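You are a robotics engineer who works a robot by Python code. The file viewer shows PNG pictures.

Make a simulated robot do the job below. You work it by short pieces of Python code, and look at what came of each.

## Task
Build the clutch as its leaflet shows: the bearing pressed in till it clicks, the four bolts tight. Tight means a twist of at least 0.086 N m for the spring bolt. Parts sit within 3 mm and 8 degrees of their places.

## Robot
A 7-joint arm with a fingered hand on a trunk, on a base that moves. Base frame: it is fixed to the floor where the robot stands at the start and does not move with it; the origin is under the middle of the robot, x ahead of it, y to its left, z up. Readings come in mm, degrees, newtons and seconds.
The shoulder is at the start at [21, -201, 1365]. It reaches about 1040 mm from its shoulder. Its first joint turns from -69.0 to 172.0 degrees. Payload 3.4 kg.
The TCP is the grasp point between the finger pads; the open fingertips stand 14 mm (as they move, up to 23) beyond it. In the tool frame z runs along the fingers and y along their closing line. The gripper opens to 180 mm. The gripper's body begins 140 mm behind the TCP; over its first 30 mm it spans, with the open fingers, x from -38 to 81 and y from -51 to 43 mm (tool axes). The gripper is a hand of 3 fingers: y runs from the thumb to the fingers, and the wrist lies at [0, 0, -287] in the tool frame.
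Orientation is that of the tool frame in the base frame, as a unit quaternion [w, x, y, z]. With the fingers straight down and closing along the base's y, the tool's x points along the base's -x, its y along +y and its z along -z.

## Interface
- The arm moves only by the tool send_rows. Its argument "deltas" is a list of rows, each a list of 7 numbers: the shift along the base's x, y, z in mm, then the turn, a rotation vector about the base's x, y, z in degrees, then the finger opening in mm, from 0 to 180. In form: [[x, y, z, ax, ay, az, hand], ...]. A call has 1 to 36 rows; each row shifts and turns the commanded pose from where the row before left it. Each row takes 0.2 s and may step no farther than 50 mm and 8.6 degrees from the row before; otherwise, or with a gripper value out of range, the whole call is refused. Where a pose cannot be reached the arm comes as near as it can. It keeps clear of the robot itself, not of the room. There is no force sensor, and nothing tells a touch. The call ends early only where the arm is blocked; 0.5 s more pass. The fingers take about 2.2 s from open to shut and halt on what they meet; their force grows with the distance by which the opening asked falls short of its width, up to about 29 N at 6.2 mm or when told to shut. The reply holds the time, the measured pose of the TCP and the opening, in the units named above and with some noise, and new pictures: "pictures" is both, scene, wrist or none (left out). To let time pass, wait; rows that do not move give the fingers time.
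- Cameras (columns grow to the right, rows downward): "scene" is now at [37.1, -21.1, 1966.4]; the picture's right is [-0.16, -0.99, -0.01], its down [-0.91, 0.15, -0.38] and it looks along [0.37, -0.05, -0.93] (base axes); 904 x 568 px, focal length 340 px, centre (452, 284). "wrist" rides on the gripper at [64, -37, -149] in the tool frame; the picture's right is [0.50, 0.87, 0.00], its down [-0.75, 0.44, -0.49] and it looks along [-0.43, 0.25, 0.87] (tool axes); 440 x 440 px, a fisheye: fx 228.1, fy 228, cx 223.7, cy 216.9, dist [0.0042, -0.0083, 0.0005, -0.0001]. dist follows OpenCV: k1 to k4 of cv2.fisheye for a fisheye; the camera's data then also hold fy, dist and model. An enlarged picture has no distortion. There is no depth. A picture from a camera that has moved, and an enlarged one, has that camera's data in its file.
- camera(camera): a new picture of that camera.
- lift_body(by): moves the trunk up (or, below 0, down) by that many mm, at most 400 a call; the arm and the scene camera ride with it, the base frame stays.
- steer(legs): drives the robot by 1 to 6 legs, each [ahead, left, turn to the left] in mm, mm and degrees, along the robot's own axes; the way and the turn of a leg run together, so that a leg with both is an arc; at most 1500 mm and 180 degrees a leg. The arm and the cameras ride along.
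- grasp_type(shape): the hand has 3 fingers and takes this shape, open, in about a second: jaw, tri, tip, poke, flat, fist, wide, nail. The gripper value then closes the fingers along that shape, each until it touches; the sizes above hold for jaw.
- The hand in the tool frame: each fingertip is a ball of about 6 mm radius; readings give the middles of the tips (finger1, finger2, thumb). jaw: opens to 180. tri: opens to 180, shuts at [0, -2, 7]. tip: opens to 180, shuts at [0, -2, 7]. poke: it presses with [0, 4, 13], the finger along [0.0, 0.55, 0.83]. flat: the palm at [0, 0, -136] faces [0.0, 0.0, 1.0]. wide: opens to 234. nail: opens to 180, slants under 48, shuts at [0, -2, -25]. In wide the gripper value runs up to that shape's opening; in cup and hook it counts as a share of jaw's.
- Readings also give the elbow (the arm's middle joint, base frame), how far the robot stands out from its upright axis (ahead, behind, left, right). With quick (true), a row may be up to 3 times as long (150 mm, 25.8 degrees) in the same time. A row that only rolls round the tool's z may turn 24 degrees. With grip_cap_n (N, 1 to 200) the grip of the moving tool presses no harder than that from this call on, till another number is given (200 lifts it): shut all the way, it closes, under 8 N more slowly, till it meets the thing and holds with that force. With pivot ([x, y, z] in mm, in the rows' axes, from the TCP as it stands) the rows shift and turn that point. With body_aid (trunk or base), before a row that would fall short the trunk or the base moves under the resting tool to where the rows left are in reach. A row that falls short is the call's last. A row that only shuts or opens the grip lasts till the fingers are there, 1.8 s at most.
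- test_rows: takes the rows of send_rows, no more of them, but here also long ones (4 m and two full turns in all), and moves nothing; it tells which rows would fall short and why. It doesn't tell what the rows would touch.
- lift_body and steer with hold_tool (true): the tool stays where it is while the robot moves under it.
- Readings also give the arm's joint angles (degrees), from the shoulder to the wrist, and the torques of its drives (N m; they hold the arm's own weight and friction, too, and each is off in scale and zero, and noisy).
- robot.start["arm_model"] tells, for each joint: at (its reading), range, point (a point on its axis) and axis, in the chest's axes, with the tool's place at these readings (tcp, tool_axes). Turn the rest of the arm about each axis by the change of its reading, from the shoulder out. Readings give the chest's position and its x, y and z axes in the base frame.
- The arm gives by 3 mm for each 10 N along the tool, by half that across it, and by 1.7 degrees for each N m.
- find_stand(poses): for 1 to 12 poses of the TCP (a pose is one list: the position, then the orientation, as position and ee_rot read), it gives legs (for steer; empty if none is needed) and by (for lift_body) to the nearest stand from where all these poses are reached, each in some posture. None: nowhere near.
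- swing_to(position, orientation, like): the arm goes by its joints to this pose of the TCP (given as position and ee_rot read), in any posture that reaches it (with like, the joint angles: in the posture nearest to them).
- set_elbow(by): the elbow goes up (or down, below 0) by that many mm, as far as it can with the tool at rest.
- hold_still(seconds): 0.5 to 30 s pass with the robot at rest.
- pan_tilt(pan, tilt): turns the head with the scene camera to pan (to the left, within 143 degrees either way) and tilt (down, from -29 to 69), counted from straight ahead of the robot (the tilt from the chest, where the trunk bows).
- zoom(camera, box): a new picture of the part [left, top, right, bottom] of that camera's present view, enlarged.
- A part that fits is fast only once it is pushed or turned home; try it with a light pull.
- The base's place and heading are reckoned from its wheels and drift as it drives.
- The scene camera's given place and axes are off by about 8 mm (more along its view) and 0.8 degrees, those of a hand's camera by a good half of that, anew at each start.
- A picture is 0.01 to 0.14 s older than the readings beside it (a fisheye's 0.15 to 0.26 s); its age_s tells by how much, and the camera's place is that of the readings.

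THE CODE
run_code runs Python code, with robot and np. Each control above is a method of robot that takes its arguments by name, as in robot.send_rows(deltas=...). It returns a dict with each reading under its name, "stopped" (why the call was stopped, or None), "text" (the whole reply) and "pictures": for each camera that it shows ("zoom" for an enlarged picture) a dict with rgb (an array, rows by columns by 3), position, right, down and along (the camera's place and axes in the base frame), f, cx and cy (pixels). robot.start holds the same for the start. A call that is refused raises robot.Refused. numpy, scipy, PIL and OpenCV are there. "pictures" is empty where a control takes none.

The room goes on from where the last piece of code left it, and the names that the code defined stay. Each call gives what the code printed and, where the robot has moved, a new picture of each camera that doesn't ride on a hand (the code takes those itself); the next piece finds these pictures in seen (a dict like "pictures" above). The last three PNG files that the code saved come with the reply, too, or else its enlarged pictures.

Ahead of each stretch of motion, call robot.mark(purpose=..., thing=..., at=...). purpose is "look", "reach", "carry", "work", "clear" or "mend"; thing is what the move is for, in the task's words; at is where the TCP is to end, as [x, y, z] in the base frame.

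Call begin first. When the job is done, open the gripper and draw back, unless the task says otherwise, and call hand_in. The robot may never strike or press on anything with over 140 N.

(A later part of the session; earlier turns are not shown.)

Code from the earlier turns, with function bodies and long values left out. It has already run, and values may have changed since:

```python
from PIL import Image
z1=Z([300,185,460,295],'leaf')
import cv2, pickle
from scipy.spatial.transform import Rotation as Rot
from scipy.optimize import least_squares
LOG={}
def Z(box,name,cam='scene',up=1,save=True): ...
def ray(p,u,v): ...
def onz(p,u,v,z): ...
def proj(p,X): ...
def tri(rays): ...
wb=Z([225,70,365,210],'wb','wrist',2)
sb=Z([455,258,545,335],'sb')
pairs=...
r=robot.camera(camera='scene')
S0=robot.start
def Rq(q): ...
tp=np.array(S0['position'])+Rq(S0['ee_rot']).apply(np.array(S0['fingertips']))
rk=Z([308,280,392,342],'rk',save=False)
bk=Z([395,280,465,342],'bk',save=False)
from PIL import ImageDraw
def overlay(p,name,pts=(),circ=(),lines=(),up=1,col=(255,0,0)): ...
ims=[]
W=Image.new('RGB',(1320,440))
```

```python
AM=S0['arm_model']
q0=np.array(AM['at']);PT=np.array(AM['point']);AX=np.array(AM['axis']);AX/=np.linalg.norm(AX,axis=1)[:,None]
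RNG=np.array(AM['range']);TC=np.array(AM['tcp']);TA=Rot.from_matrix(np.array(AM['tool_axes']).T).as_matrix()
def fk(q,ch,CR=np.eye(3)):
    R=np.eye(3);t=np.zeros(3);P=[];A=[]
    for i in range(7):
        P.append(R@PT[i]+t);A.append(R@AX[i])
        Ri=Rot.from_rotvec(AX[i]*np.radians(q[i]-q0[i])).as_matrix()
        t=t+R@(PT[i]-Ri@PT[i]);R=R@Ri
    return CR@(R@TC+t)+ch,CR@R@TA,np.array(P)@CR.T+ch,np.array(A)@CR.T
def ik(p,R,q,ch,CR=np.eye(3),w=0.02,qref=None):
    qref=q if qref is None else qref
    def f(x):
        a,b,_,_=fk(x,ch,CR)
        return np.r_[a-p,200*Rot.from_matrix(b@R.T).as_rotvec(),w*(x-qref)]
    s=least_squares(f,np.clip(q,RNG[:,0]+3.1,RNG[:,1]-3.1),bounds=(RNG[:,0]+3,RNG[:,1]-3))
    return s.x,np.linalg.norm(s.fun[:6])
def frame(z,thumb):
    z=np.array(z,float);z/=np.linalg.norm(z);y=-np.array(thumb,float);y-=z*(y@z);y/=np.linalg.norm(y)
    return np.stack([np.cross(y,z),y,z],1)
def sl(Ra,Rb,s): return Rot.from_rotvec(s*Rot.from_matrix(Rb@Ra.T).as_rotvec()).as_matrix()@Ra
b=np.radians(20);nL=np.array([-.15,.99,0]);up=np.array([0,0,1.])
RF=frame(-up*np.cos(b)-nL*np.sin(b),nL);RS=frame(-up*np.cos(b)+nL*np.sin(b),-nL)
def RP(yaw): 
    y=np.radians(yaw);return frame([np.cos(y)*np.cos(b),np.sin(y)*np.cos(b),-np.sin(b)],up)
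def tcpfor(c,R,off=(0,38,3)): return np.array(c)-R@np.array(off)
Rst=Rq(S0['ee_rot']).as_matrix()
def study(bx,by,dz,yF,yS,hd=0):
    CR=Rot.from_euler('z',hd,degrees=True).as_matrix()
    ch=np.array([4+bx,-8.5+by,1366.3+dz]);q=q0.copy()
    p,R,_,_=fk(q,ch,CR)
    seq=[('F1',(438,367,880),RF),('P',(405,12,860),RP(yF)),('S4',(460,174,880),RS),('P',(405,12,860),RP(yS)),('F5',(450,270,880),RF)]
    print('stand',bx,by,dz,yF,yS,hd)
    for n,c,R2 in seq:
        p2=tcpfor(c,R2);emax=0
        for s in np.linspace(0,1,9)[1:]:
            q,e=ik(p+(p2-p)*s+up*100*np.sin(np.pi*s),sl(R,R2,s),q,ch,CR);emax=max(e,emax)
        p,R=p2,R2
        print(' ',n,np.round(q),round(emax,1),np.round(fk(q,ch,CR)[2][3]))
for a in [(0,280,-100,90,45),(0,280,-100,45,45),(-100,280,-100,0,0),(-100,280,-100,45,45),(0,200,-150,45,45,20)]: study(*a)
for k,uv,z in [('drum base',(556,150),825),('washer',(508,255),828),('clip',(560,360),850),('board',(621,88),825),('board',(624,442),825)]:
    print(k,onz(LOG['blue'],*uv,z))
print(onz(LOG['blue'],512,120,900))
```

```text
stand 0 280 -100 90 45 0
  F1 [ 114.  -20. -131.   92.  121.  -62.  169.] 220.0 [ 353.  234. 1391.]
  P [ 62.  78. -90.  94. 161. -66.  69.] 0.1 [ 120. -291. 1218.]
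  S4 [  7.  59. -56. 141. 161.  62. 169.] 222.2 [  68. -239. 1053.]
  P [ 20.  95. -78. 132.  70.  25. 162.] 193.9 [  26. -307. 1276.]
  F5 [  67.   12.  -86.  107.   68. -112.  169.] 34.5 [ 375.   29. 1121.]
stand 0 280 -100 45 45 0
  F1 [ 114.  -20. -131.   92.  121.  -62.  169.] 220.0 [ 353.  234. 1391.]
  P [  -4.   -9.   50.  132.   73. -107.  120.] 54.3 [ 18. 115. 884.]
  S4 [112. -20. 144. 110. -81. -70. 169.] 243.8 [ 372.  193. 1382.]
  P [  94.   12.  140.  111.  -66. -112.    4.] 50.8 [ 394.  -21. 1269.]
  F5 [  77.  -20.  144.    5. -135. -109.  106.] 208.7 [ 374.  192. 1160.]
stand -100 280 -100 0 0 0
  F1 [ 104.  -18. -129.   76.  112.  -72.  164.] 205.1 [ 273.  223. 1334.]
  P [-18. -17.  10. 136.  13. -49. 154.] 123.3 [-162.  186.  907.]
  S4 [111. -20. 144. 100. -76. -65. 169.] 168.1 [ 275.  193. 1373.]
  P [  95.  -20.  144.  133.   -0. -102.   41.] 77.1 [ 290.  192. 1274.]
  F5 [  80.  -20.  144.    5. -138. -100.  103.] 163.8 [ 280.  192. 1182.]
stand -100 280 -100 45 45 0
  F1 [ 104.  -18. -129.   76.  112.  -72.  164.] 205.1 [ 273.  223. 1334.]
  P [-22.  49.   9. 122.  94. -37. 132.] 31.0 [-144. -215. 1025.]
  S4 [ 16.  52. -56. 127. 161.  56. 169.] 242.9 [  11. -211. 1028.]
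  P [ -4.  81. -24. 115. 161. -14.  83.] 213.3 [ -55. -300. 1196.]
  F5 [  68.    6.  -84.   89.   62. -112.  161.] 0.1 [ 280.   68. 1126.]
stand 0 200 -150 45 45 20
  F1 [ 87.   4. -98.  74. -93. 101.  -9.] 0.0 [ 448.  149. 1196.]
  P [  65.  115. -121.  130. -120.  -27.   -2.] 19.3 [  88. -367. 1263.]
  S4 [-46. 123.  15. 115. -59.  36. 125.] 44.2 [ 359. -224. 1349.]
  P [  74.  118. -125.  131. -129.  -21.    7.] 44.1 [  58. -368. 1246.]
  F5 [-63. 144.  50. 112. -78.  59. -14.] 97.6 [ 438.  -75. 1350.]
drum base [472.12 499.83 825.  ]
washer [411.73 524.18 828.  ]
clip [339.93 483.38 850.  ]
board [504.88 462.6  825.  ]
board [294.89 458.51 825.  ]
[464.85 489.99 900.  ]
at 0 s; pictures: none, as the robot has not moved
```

```python
def Rz(d): return Rot.from_euler('z',d,degrees=True).as_matrix()
def swtw(Ra,Rb,k=0):
    za,zb=Ra[:,2],Rb[:,2];ax=np.cross(za,zb);s=np.linalg.norm(ax);an=np.arctan2(s,za@zb)
    rv=ax/s*an if s>1e-9 else np.zeros(3)
    M=(Rot.from_rotvec(rv).as_matrix()@Ra).T@Rb
    tw=np.degrees(np.arctan2(M[1,0],M[0,0]))+360*k
    return rv,tw
def sl2(Ra,rv,tw,s): return Rot.from_rotvec(rv*s).as_matrix()@Ra@Rz(tw*s)
# pair k: tool frame = grasp frame @ Rz(roll); free finger is along -y of grasp frame
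ROLL={'t':0,'f1':-120,'f2':120}
for k,v in ROLL.items(): print(k,Rz(v)@np.array({'t':[0,-96,7],'f1':[83,48,7],'f2':[-83,48,7]}[k]))
def study(bx,by,dz,yF,yS,hd=0,kF='t',kS='t',verbose=True):
    CR=Rz(hd);ch=np.array([4+bx,-8.5+by,1366.3+dz]);q=q0.copy()
    p,R,_,_=fk(q,ch,CR)
    seq=[('F1',(438,367,880),RF,kF),('P',(405,12,860),RP(yF),kF),('S4',(460,174,880),RS,kS),('P',(405,12,860),RP(yS),kS),('F5',(450,270,880),RF,kF)]
    out=[]
    for n,c,G,k in seq:
        p2=tcpfor(c,G);R2=G@Rz(ROLL[k]);best=None
        tw0=swtw(R,R2)[1]
        for kk in ([0] if abs(tw0)<100 else [0,-int(np.sign(tw0))]):
            rv,tw=swtw(R,R2,kk);qq=q.copy();emax=0;trav=0
            for s in np.linspace(0,1,9)[1:]:
                q1,e=ik(p+(p2-p)*s+up*100*np.sin(np.pi*s),sl2(R,rv,tw,s),qq,ch,CR);emax=max(e,emax);trav+=np.abs(q1-qq).max();qq=q1
            if best is None or emax+trav*.01<best[0]: best=(emax+trav*.01,qq,emax,trav,tw)
        q=best[1];p,R=p2,R2
        out.append((n,np.round(q),round(best[2],1),round(best[3]),round(best[4]),np.round(fk(q,ch,CR)[2][3])))
    print('stand',bx,by,dz,yF,yS,hd,kF,kS)
    for o in out: print('  ',*o)
for a in [(0,280,-100,90,45),(0,280,-100,90,90,0,'t','f1'),(0,280,-100,90,45,0,'f1','t'),(-100,280,-100,45,45),(-100,280,-100,45,0),(-100,330,-100,0,0)]: study(*a)
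```

```text
t [  0. -96.   7.]
f1 [  0.07 -95.88   7.  ]
f2 [ -0.07 -95.88   7.  ]
stand 0 280 -100 90 45 0 t t
   F1 [  85.   -7. -102.   73.  -97.   96.  -17.] 0.0 131 -189 [ 397.  155. 1228.]
   P [  42.   77.  -84.   87.  -17.   68. -128.] 0.0 157 11 [ 101. -290. 1186.]
   S4 [  80.   56. -100.   99.  -80.   63.  119.] 0.0 247 173 [ 257. -224. 1225.]
   P [  89.   98. -144.  127.   39.   19. -169.] 13.9 288 -137 [ -17. -305. 1245.]
   F5 [ -63.  144.   43.  140.   66.  -47. -169.] 144.4 368 -66 [ 320. -129. 1396.]
stand 0 280 -100 90 90 0 t f1
   F1 [  85.   -7. -102.   73.  -97.   96.  -17.] 0.0 131 -189 [ 397.  155. 1228.]
   P [  42.   77.  -84.   87.  -17.   68. -128.] 0.0 157 11 [ 101. -290. 1186.]
   S4 [ 74.  57. -91.  99. -83.  66.  -0.] 0.0 128 53 [ 251. -225. 1204.]
   P [  57.   78. -103.   88.  -12.   67.  108.] 0.0 108 187 [ 113. -291. 1203.]
   F5 [  90.    6. -108.   87.  -95.   91.  -17.] 0.0 157 -251 [ 407.   67. 1257.]
stand 0 280 -100 90 45 0 f1 t
   F1 [ 106.  -15. -144.   64.  -36.   69.  169.] 111.9 158 51 [ 381.  194. 1346.]
   P [  86.   75. -139.   90.   -1.   65.  100.] 94.7 153 11 [ 139. -288. 1239.]
   S4 [ 105.   50. -135.  101.  -62.   45.  112.] 0.0 66 -67 [ 284. -199. 1319.]
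   P [  89.   98. -144.  127.   39.   19. -169.] 13.9 281 -137 [ -17. -305. 1245.]
   F5 [-63. 144.  46. 138.  74. -47.  62.] 143.0 464 174 [ 320. -128. 1397.]
stand -100 280 -100 45 45 0 t t
   F1 [  85.  -10. -102.   53.  -99.   94.  -35.] 0.0 149 -189 [ 292.  178. 1227.]
   P [-21.  58.  -7. 103. -45.  28. -93.] 0.2 217 66 [-122. -248. 1066.]
   S4 [ 56.  42. -57.  78. -97.  86. 110.] 0.0 202 137 [ 185. -158. 1115.]
   P [-19.  48.   3. 101. -63.  39. -81.] 0.0 190 -137 [-134. -209. 1017.]
   F5 [  67.    5.  -71.   70. -131.  112.  -42.] 0.0 152 -66 [ 281.   78. 1128.]
stand -100 280 -100 45 0 0 t t
   F1 [  85.  -10. -102.   53.  -99.   94.  -35.] 0.0 149 -189 [ 292.  178. 1227.]
   P [-21.  58.  -7. 103. -45.  28. -93.] 0.2 217 66 [-122. -248. 1066.]
   S4 [ 56.  42. -57.  78. -97.  86. 110.] 0.0 202 137 [ 185. -158. 1115.]
   P [ -25.   20.   13.  130. -161.   36.    6.] 0.1 176 -96 [-202.  -63.  931.]
   F5 [  71.    5.  -77.   69. -124.  108.  -40.] 37.4 222 -112 [ 288.   75. 1149.]
stand -100 330 -100 0 0 0 t t
   F1 [  85.   -2. -102.   62.  -99.   94.  -33.] 0.0 147 -189 [ 303.  175. 1231.]
   P [ -25.   16.   22.  124. -143.   35.  -14.] 0.2 246 112 [-207.   11.  923.]
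   S4 [  37.   26.  -11.   79. -129.  112.   95.] 0.0 138 96 [ 156.  -35. 1008.]
   P [ -28.   34.   14.  127. -161.   32.   19.] 0.0 104 -96 [-199.  -95.  977.]
   F5 [  69.   12.  -75.   76. -125.  110.  -41.] 0.4 168 -112 [ 282.   78. 1140.]
at 0 s; pictures: none, as the robot has not moved
```

```python
wl=Z([280,205,400,355],'wl','wrist',2)
print(wl['f'],wl['cx'],wl['cy'])
W0=robot.camera(camera='wrist')['pictures']['wrist']
def fray(p,u,v):
    x=cv2.fisheye.undistortPoints(np.array([[[u,v]]],float),np.array([[p['f'],0,p['cx']],[0,p['fy'],p['cy']],[0,0,1]]),np.array(p['dist']))[0,0]
    d=np.array(p['along'])+np.array(p['right'])*x[0]+np.array(p['down'])*x[1]
    return np.array(p['position']),d/np.linalg.norm(d)
print(tri([ray(z1,783,57),fray(W0,294.5,340.5)]),tri([ray(z1,821,449),fray(W0,307,223.5)]))
for a in [(0,300,-150,90,90,0,'t','f1'),(0,320,-220,90,90,0,'t','f1'),(0,250,-150,90,90,0,'t','f1')]: study(*a)
# keep start-view tiles for calibration
for i,(x,y) in enumerate([(405,285),(455,262),(455,300),(505,290),(308,285),(345,282),(495,255),(370,315)]):
    Z([x,y,x+72,y+45],'s0_%d'%i,save=False)
for i,bx in enumerate([[200,140,290,230],[255,85,345,175],[270,140,360,230],[325,150,415,240]]):
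    Z(bx,'w0_%d'%i,'wrist',save=False)
```

```text
441.6 -97.9 29.0
(array([ 693.53,  -94.48, 1072.99]), [np.float64(3.6024628000544716), np.float64(3.6024628000546373)]) (array([545.71, -94.71, 810.71]), [np.float64(4.393228811376611), np.float64(4.393228811376688)])
stand 0 300 -150 90 90 0 t f1
   F1 [ 89.  -3. -99.  79. -95. 100. -16.] 0.0 130 -189 [ 404.  150. 1205.]
   P [  48.   82.  -86.   89.  -17.   71. -124.] 0.0 149 11 [  87. -278. 1164.]
   S4 [ 77.  60. -88. 101. -80.  72.  -1.] 0.0 123 53 [ 237. -219. 1172.]
   P [  62.   82. -102.   90.  -14.   70.  113.] 0.0 114 187 [  93. -278. 1174.]
   F5 [  93.   11. -104.   91.  -94.   95.  -18.] 0.0 150 -251 [ 405.   59. 1229.]
stand 0 320 -220 90 90 0 t f1
   F1 [ 94.   1. -95.  84. -91. 105. -17.] 0.0 131 -189 [ 406.  145. 1172.]
   P [  54.   87.  -84.   91.  -18.   76. -118.] 0.0 138 11 [  67. -264. 1121.]
   S4 [ 81.  63. -83. 102. -77.  80.  -1.] 0.0 117 53 [ 225. -208. 1122.]
   P [ 67.  87. -98.  92. -17.  75. 122.] 0.0 123 187 [  69. -264. 1125.]
   F5 [ 96.  15. -97.  95. -91. 102. -19.] 0.0 147 -251 [ 399.   51. 1185.]
stand 0 250 -150 90 90 0 t f1
   F1 [ 89. -11. -99.  70. -94. 100. -18.] 0.0 132 -189 [ 393.  150. 1204.]
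   P [  41.   80.  -78.   95.  -19.   64. -121.] 0.0 154 11 [  90. -326. 1152.]
   S4 [ 76.  54. -86. 102. -83.  72.   6.] 0.0 126 53 [ 266. -244. 1161.]
   P [ 59.  81. -99.  96. -15.  63. 116.] 0.0 110 187 [  98. -327. 1168.]
   F5 [  92.    3. -104.   85.  -92.   96.  -18.] 0.0 161 -251 [ 407.   58. 1228.]
at 0 s; pictures: wl.png
```

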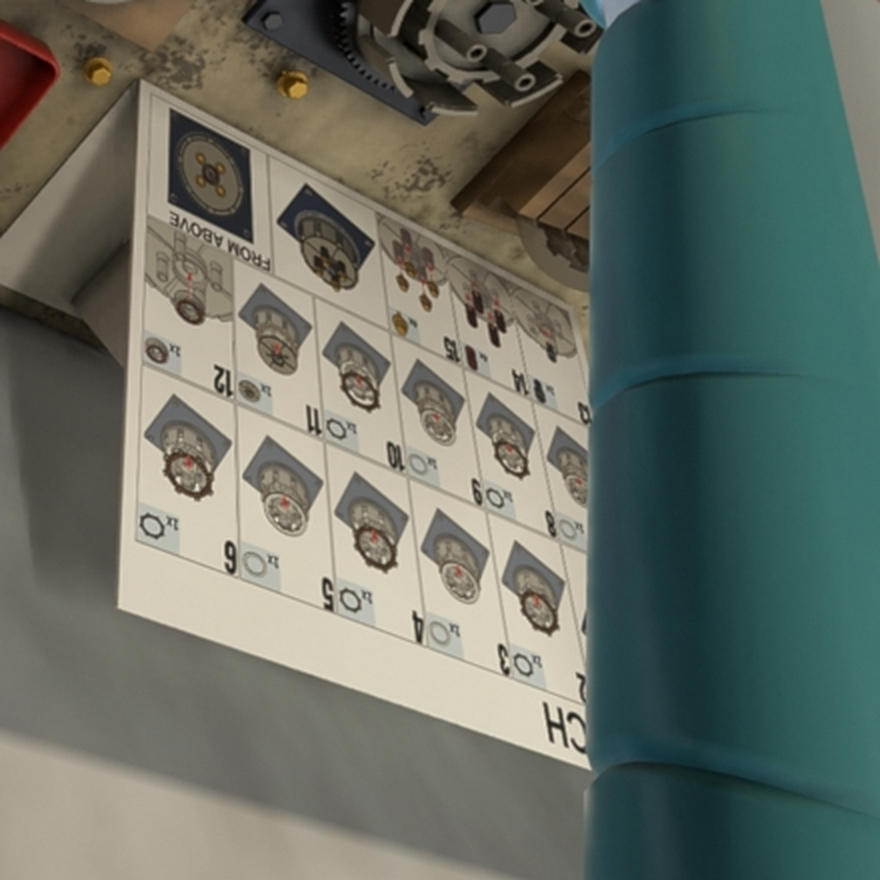

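```python
ST={'r':S0}
def show(r,full=False):
    ST['r']=r
    print('t',r['clock'],'pos',r['position'],'q',r['ee_rot'],'w',r['width'],'stopped',r['stopped'])
    print('  joints',r['joint angles'],'tq',r['joint torques'],'tips',r['fingertips'])
    if full: print(r['text'])
VIEWS={}
def snapw(name):
    """undistorted high-res wrist tiles + readings"""
    tiles=[]
    for y in range(0,440-73,61):
        for x in range(0,440-73,61):
            if np.hypot(x+36-224,y+36-217)<175:
                tiles.append(Z([x,y,x+74,y+74],'_t','wrist',save=False))
    VIEWS[name]=dict(cam='wrist',tiles=tiles,r=ST['r'])
    return tiles
def snaps(name,box):
    tiles=[]
    for y in range(box[1],box[3]-10,88):
        for x in range(box[0],box[2]-10,140):
            tiles.append(Z([x,y,x+151,y+95],'_t',save=False))
    VIEWS[name]=dict(cam='scene',tiles=tiles,r=ST['r'])
    return tiles
import time
t0=time.time()
snapw('w0');snaps('s0',[300,190,560,370]);print(time.time()-t0,len(VIEWS['w0']['tiles']))
robot.mark(purpose='reach',thing='friction plate',at=[457,-100,1006])
r=robot.steer(legs=[[0,300,0]]);show(r,True)
snapw('w1');snaps('s1',[380,190,660,380])
r=robot.lift_body(by=-150);show(r,True)
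snapw('w2');snaps('s2',[380,190,660,380])
p=robot.camera(camera='wrist')['pictures']['wrist'];Image.fromarray(p['rgb']).resize((880,880),Image.LANCZOS).save('w.png')
```

```text
23.708640813827515 24
t 2.7 pos [457.6, -100.3, 1156.7] q [-0.001, -0.001, 1.0, -0.001] w 180.0 stopped None
  joints [99.6, 75.1, -89.1, 98.7, -86.3, 99.6, 114.0] tq [15.18, -2.33, 10.44, 0.13, 0.83, -0.06, -0.11] tips [[83.3, 47.7, 6.8], [-83.5, 47.4, 7.1], [0.5, -96.0, 6.5]]
clock: 2.7
position: [457.6, -100.3, 1156.7]
ee_rot: [-0.001, -0.001, 1.0, -0.001]
width: 180.0
shape: jaw
fingertips: [[83.3, 47.7, 6.8], [-83.5, 47.4, 7.1], [0.5, -96.0, 6.5]]
joint angles: [99.6, 75.1, -89.1, 98.7, -86.3, 99.6, 114.0]
joint torques: [15.18, -2.33, 10.44, 0.13, 0.83, -0.06, -0.11]
elbow: [149.9, -268.0, 1388.1]
trunk travel left (down, up): [-471.0, 71.0]
robot x, y, heading: [-2.6, 298.4, 0.0]
stands out: [550.0, 263.0, 251.0, 640.0]
chest position: [1.6, 290.1, 1365.8]
chest axes: [[1.0, 0.0041, -0.0048], [-0.004, 1.0, 0.0056], [0.0048, -0.0055, 1.0]]
head pan, tilt: [-9.0, 67.7]
t 5.0 pos [458.4, -100.4, 1007.9] q [-0.001, -0.001, 1.0, 0.0] w 180.0 stopped None
  joints [74.3, 74.8, -54.2, 101.5, -91.7, 108.0, 114.9] tq [14.75, 6.54, 10.2, 1.15, 0.91, 0.0, -0.02] tips [[83.3, 47.7, 6.8], [-83.5, 47.4, 7.1], [0.5, -96.0, 6.5]]
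clock: 5.0
position: [458.4, -100.4, 1007.9]
ee_rot: [-0.001, -0.001, 1.0, 0.0]
width: 180.0
shape: jaw
fingertips: [[83.3, 47.7, 6.8], [-83.5, 47.4, 7.1], [0.5, -96.0, 6.5]]
joint angles: [74.3, 74.8, -54.2, 101.5, -91.7, 108.0, 114.9]
joint torques: [14.75, 6.54, 10.2, 1.15, 0.91, 0.0, -0.02]
elbow: [164.0, -268.3, 1189.7]
trunk travel left (down, up): [-321.0, 221.0]
robot x, y, heading: [0.4, 296.7, 0.3]
stands out: [550.0, 263.0, 251.0, 647.0]
chest position: [18.3, 290.3, 1212.7]
chest axes: [[0.9983, 0.0043, -0.0586], [-0.004, 1.0, 0.006], [0.0586, -0.0058, 0.9983]]
head pan, tilt: [-9.0, 67.7]
at 5 s; pictures: scene, w.png
```

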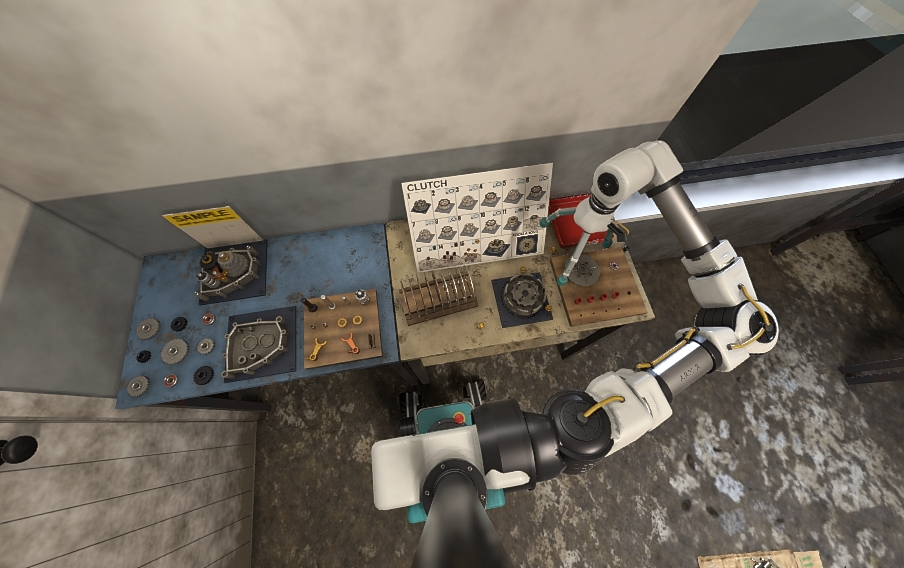

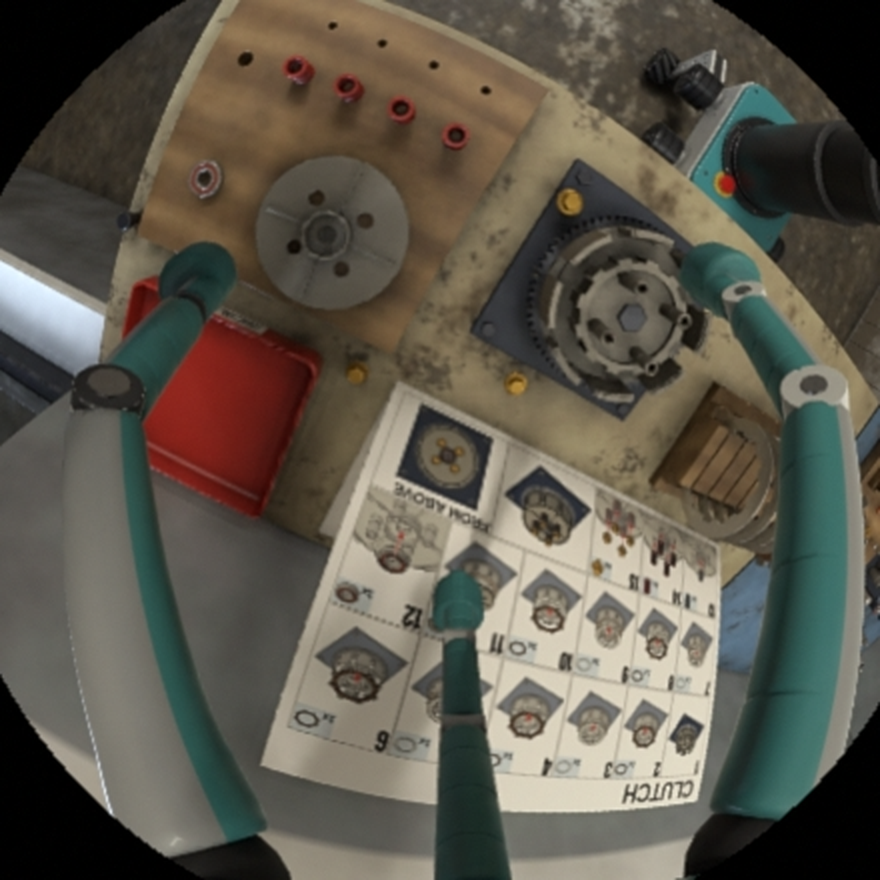

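```python
def pose(r=None):
    r=r or ST['r']; return np.array(r['position'],float),Rq(r['ee_rot']).as_matrix()
CMD={'p':pose()[0],'R':pose()[1],'w':180.}
def rows_from(fn,w0,w1,vmax=45,amax=8.0,ease=True,nmin=1,wspan=(0,1)):
    # fn(s)->(p,R); sample densely, re-time with speed limits and gentle ends
    S=np.linspace(0,1,201);P=[fn(s) for s in S]
    c=[0]
    for a,b in zip(P[:-1],P[1:]):
        c.append(c[-1]+max(np.linalg.norm(b[0]-a[0])/vmax,np.degrees(Rot.from_matrix(b[1]@a[1].T).magnitude())/amax,1e-9))
    c=np.array(c);T=c[-1]
    if ease and T>1.5:
        n=max(int(np.ceil(T+1)),nmin);wt=np.ones(n);wt[0]=wt[-1]=.5
    else:
        n=max(int(np.ceil(T)),nmin);wt=np.ones(n)
    cs=np.cumsum(wt)/wt.sum();ss=np.interp(cs*T,c,S)
    rows=[];p,R=P[0]
    for s,f in zip(ss,cs):
        p2,R2=fn(s);g=np.clip((f-wspan[0])/(wspan[1]-wspan[0]),0,1)
        rows.append([*(p2-p),*np.degrees(Rot.from_matrix(R2@R.T).as_rotvec()),w0+(w1-w0)*g]);p,R=p2,R2
    return [[round(float(x),3) for x in r] for r in rows],p,R
def send(rows,p,R,test=False,**kw):
    if test:
        for i in range(0,1): print(len(rows),robot.test_rows(deltas=rows[:36])['text'])
        return
    for i in range(0,len(rows),36):
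        r=robot.send_rows(deltas=rows[i:i+36],**kw)
        if r['stopped']: break
    CMD['p'],CMD['R'],CMD['w']=np.array(p,float),R,rows[-1][6]
    show(r);pm,Rm=pose()
    print('  err',pm-CMD['p'],np.degrees(Rot.from_matrix(Rm@R.T).as_rotvec()))
    if r['stopped']: print(r['text']); CMD['p'],CMD['R']=pm,Rm; raise RuntimeError('stopped')
    return r
def line(p2,R2=None,k=0,piv=np.zeros(3)):
    p,R=CMD['p'],CMD['R'];R2=R if R2 is None else R2;rv,tw=swtw(R,R2,k);piv=np.array(piv,float)
    a=p+R@piv;b=np.array(p2,float)+R2@piv
    def fn(s):
        Rs=sl2(R,rv,tw,s);return a+(b-a)*s-Rs@piv,Rs
    return fn
def go(p2,R2=None,w=None,k=0,vmax=45,amax=8,test=False,nmin=1,piv=np.zeros(3),wspan=(0,1),**kw):
    w=CMD['w'] if w is None else w
    rows,p,R=rows_from(line(p2,R2,k,piv),CMD['w'],w,vmax,amax,nmin=nmin,wspan=wspan)
    return send(rows,p,R,test,**kw)
def wpic(name='w',s=880):
    p=robot.camera(camera='wrist')['pictures']['wrist'];Image.fromarray(p['rgb']).resize((s,s),Image.LANCZOS).save(name+'.png');return p
Z([250,90,370,220],'w2b','wrist',2)
b=np.radians(15);RF=frame(-up*np.cos(b)-nL*np.sin(b),nL)
pF=tcpfor((433,367,1020),RF)
R_0=CMD['R'];p_0=CMD['p'].copy();rv,tw=swtw(R_0,RF);print(tw)
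if tw>0: tw-=360
robot.mark(purpose='reach',thing='friction plate',at=list(pF))
go(p_0+(pF-p_0)*.36+[-10,0,0],sl2(R_0,rv,tw,.36),w=170);snapw('w3');wpic('w3')
go(p_0+(pF-p_0)*.68+[-10,0,5],sl2(R_0,rv,tw,.68),w=165);snapw('w4');wpic('w4')
```

```text
171.51388061827416
t 8.3 pos [433.0, 83.2, 1010.7] q [-0.02, -0.558, 0.829, -0.043] w 169.8 stopped None
  joints [95.2, 55.7, -78.6, 114.3, -87.2, 105.7, 80.8] tq [18.73, -0.74, 9.97, 0.1, 0.87, 0.07, 0.01] tips [[79.7, 46.5, 7.5], [-80.1, 45.9, 6.9], [-0.2, -91.9, 6.1]]
  err [-4.23  2.    0.95] [-0.02 -0.12 -0.08]
t 10.7 pos [426.1, 244.6, 1015.9] q [0.072, 0.896, -0.435, 0.048] w 165.9 stopped None
  joints [104.3, 28.5, -90.0, 107.2, -82.4, 101.7, 40.5] tq [21.28, -0.21, 10.26, -1.2, 0.84, 0.02, -0.08] tips [[77.3, 43.9, 6.2], [-77.2, 43.8, 6.7], [0.2, -89.1, 7.1]]
  err [-1.21  1.97 -0.5 ] [ 0.26  0.13 -0.1 ]
at 11 s; pictures: scene, w2b.png, w3.png, w4.png
```

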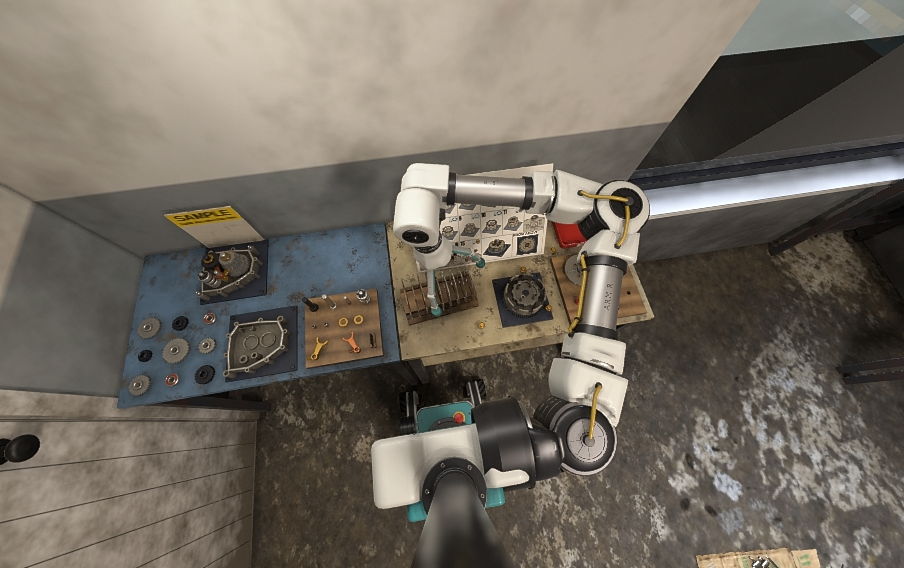

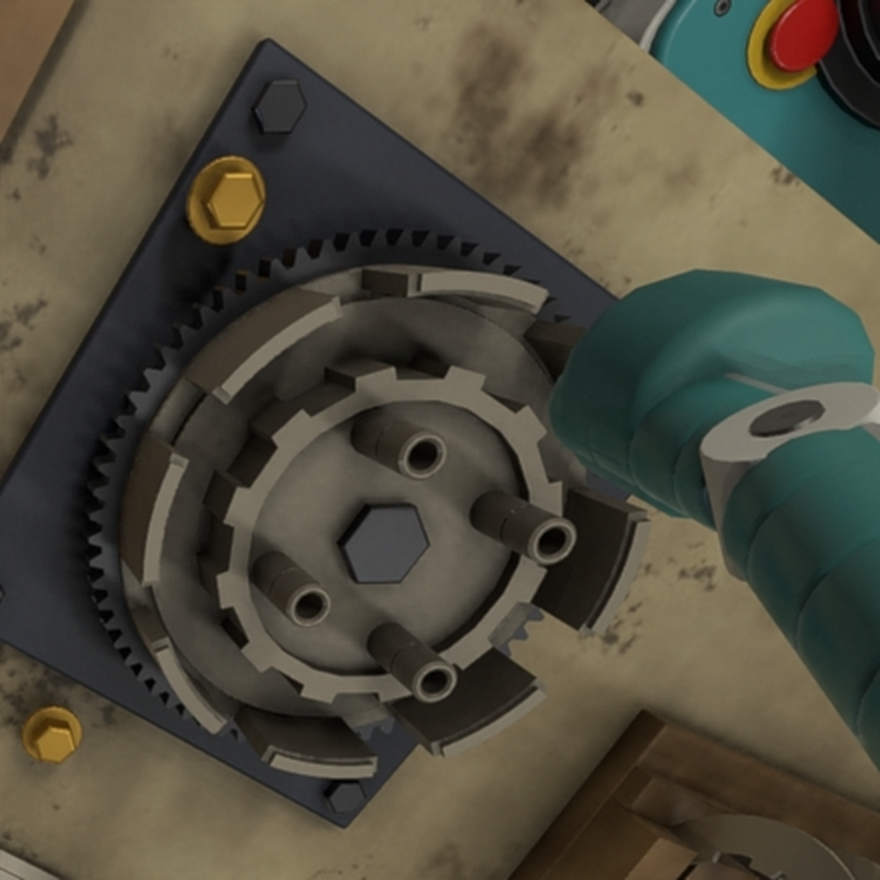

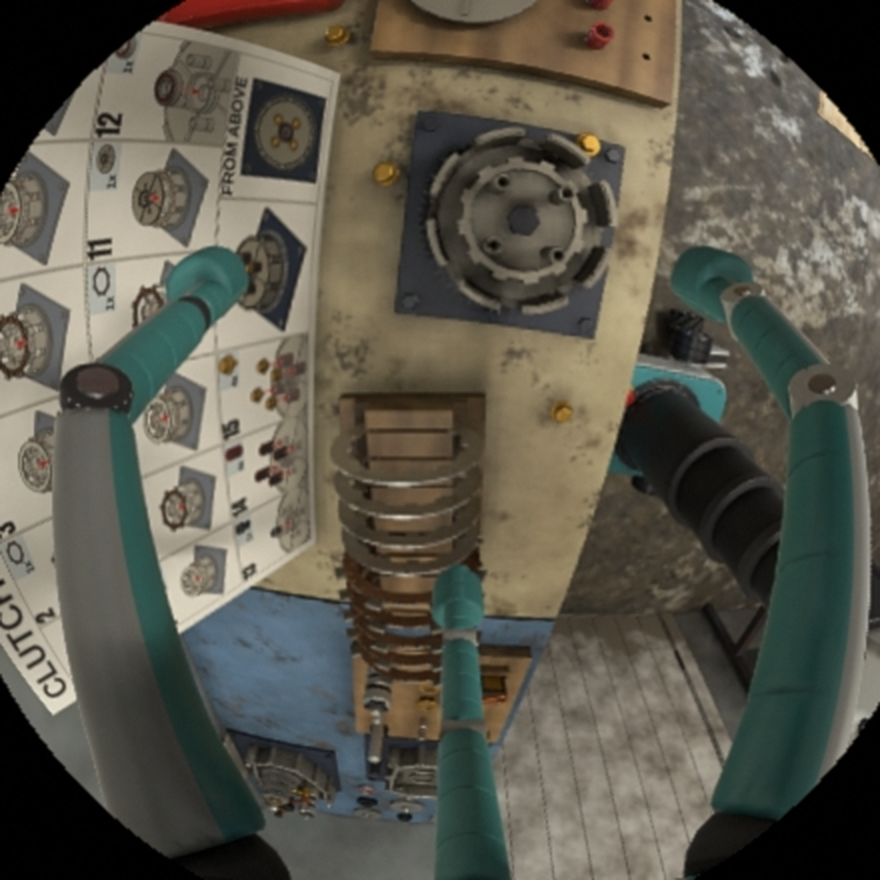

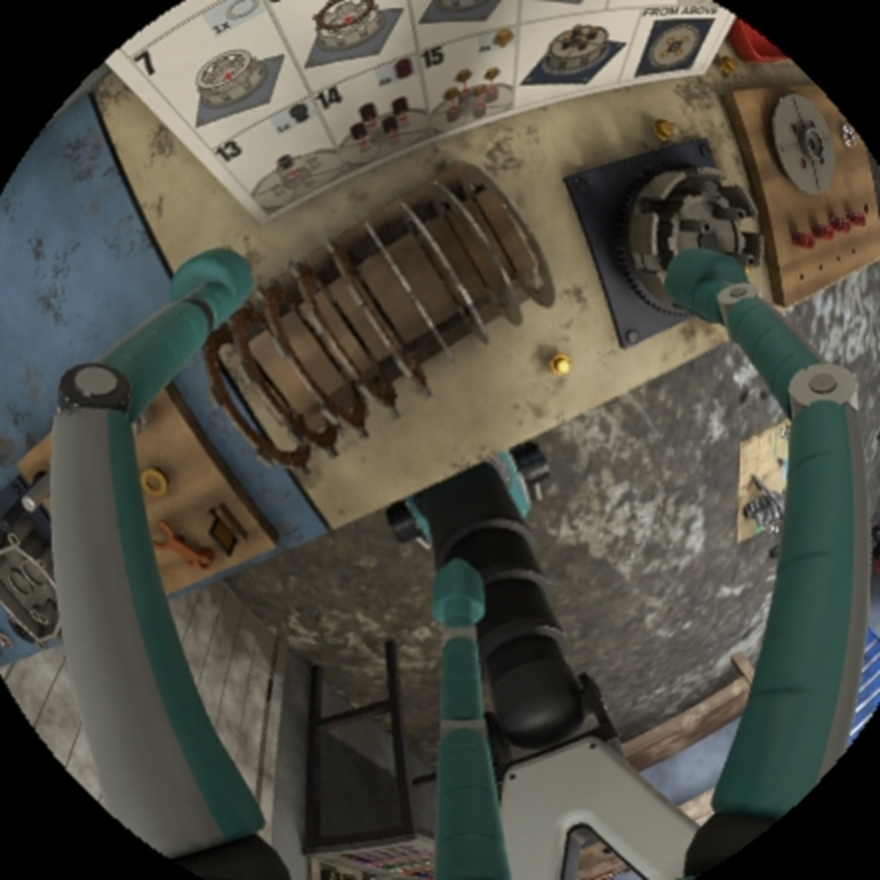

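```python
snaps('s4',[380,190,660,380])
go(pF,RF,w=160);snapw('w5');wpic('w5');snaps('s5',[380,190,660,380])
pickle.dump(VIEWS,open('views.pkl','wb'))
t=VIEWS['w5']['tiles'][0];print(t['position'],t['along'],VIEWS['w5']['tiles'][-1]['position'])
p,R=pose();print(R.T@(t['position']-p),R.T@t['right'],R.T@t['down'],R.T@t['along'])
print(robot.camera(camera='wrist')['text'])
```

```text
t 13.0 pos [424.9, 404.9, 1014.3] q [0.129, 0.989, 0.074, 0.009] w 160.7 stopped None
  joints [108.1, 0.9, -94.8, 86.1, -78.6, 101.2, -14.6] tq [22.95, 1.91, 10.27, -1.6, 0.7, 0.16, -0.09] tips [[74.7, 43.1, 7.4], [-74.3, 43.7, 7.9], [0.6, -86.3, 7.2]]
  err [-2.49  0.84  1.25] [ 0.15  0.1  -0.07]
[ 474.2  488.5 1147.9] [-0.35 -0.52 -0.78] [ 474.2  488.5 1147.9]
[  61.01  -38.55 -148.53] [ 0.5   0.86 -0.  ] [-0.75  0.44 -0.49] [-0.43  0.25  0.87]
taken
at 13 s; pictures: scene, w5.png
```

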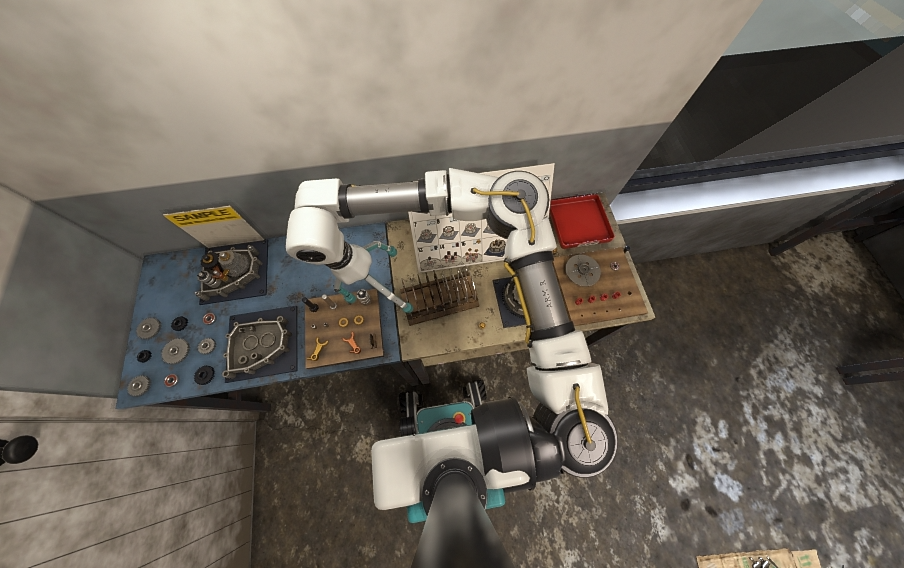

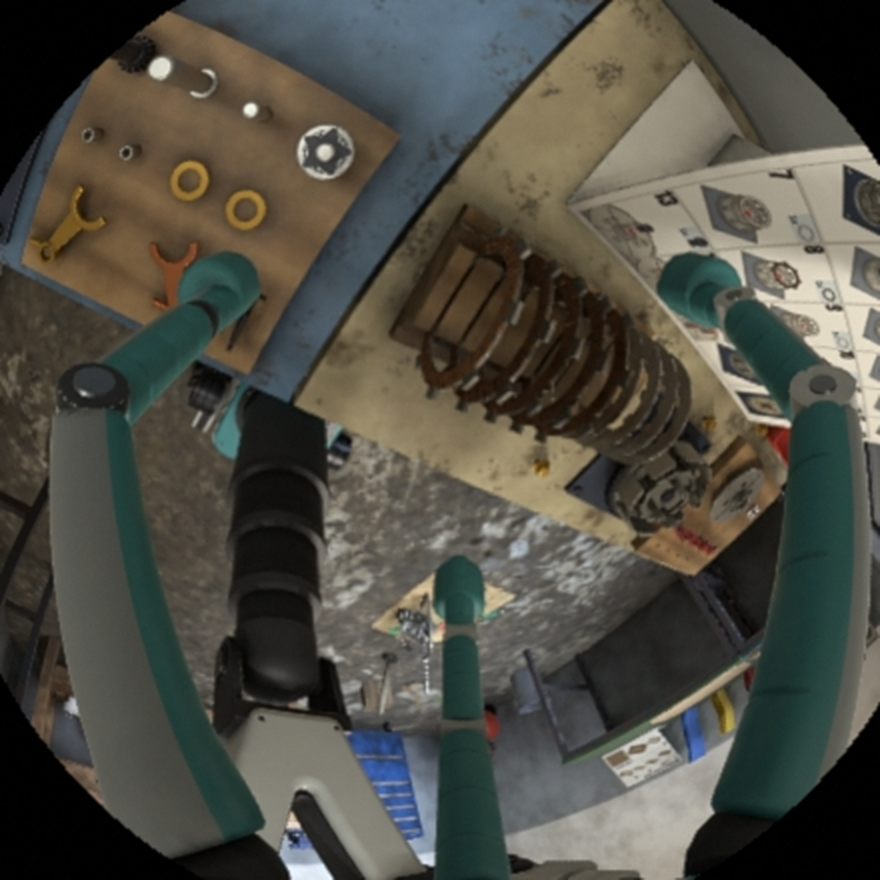

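```python
def vpose(v):
    t=v['tiles'][0]
    M=np.stack([t['right'],t['down'],t['along']],1);return np.array(t['position'],float),Rot.from_matrix(M).as_matrix()
def sample(v,X,cp=None):
    """colours at 3D points X (h,w,3); cp = (pos,R) of the camera if corrected"""
    o,R=cp or vpose(v);C=(X-o)@R;z=np.maximum(C[...,2],1e-3);x=C[...,0]/z;y=C[...,1]/z
    return sample_n(v,x,y)
def sample_n(v,x,y):
    out=np.zeros(x.shape+(3,),np.float32);ws=np.zeros(x.shape,np.float32)
    for t in v['tiles']:
        h,w=t['rgb'].shape[:2];u=(t['cx']+t['f']*x).astype(np.float32);vv=(t['cy']+t['f']*y).astype(np.float32)
        m=np.minimum(np.minimum(u,w-1-u),np.minimum(vv,h-1-vv));wt=np.clip(m,0,40)
        if wt.max()<=0: continue
        out+=cv2.remap(t['rgb'],u,vv,cv2.INTER_LINEAR).astype(np.float32)*wt[...,None];ws+=wt
    return (out/np.maximum(ws,1e-6)[...,None]).astype(np.uint8),ws>0
def grid(o,a,b,na,nb,res):
    I,J=np.meshgrid(np.arange(na)*res,np.arange(nb)*res)
    return np.array(o,float)+I[...,None]*np.array(a,float)+J[...,None]*np.array(b,float)
Gt=grid((600,560,806),(0,-1,0),(-1,0,0),1940,680,.5)
lb=np.array([148,0,262.]);lb/=np.linalg.norm(lb)
Gl=grid(np.array([546,350,810])+lb*305,(0,-1,0),-lb,920,620,.5)
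OR={k:(sample(v,Gt),sample(v,Gl)) for k,v in VIEWS.items()}
Image.fromarray(np.vstack([OR[k][0][0] for k in ('w2','w3','w4')])).resize((1455,1530)).save('a.png')
Image.fromarray(np.vstack([OR[k][0][0] for k in ('w5','s2','w1')])).resize((1455,1530)).save('b.png')
for k,v in VIEWS.items():
    if v['cam']=='wrist':
        p,R=pose(v['r']);o,C=vpose(v);print(k,R.T@(o-p),np.round(Rot.from_matrix(R.T@C).as_euler('ZXZ',degrees=True),2))
    else: print(k,vpose(v)[0],np.round(vpose(v)[1][:,2],4).tolist())
```

```text
w0 [  64.7  -36.9 -148.5] [-119.97   29.41  179.99]
s0 [  37.1  -21.1 1966.4] [0.3729, -0.054, -0.9263]
w1 [  63.77  -37.47 -149.1 ] [-120.3    29.46 -179.79]
s1 [  35.5  276.9 1966.4] [0.3731, -0.0528, -0.9263]
w2 [  65.47  -37.37 -147.17] [-120.16   29.74 -179.97]
s2 [  83.2  276.5 1815.2] [0.3727, -0.0524, -0.9265]
w3 [  65.76  -37.23 -147.51] [-119.85   29.55  179.88]
w4 [  64.52  -36.63 -150.36] [-120.     29.55  179.97]
s4 [  82.   282.  1819.4] [0.372, -0.0553, -0.9266]
w5 [  61.01  -38.55 -148.53] [-120.3    29.53 -179.85]
s5 [  84.2  285.1 1816.1] [0.3719, -0.0568, -0.9265]
at 13 s; pictures: a.png, b.png
```

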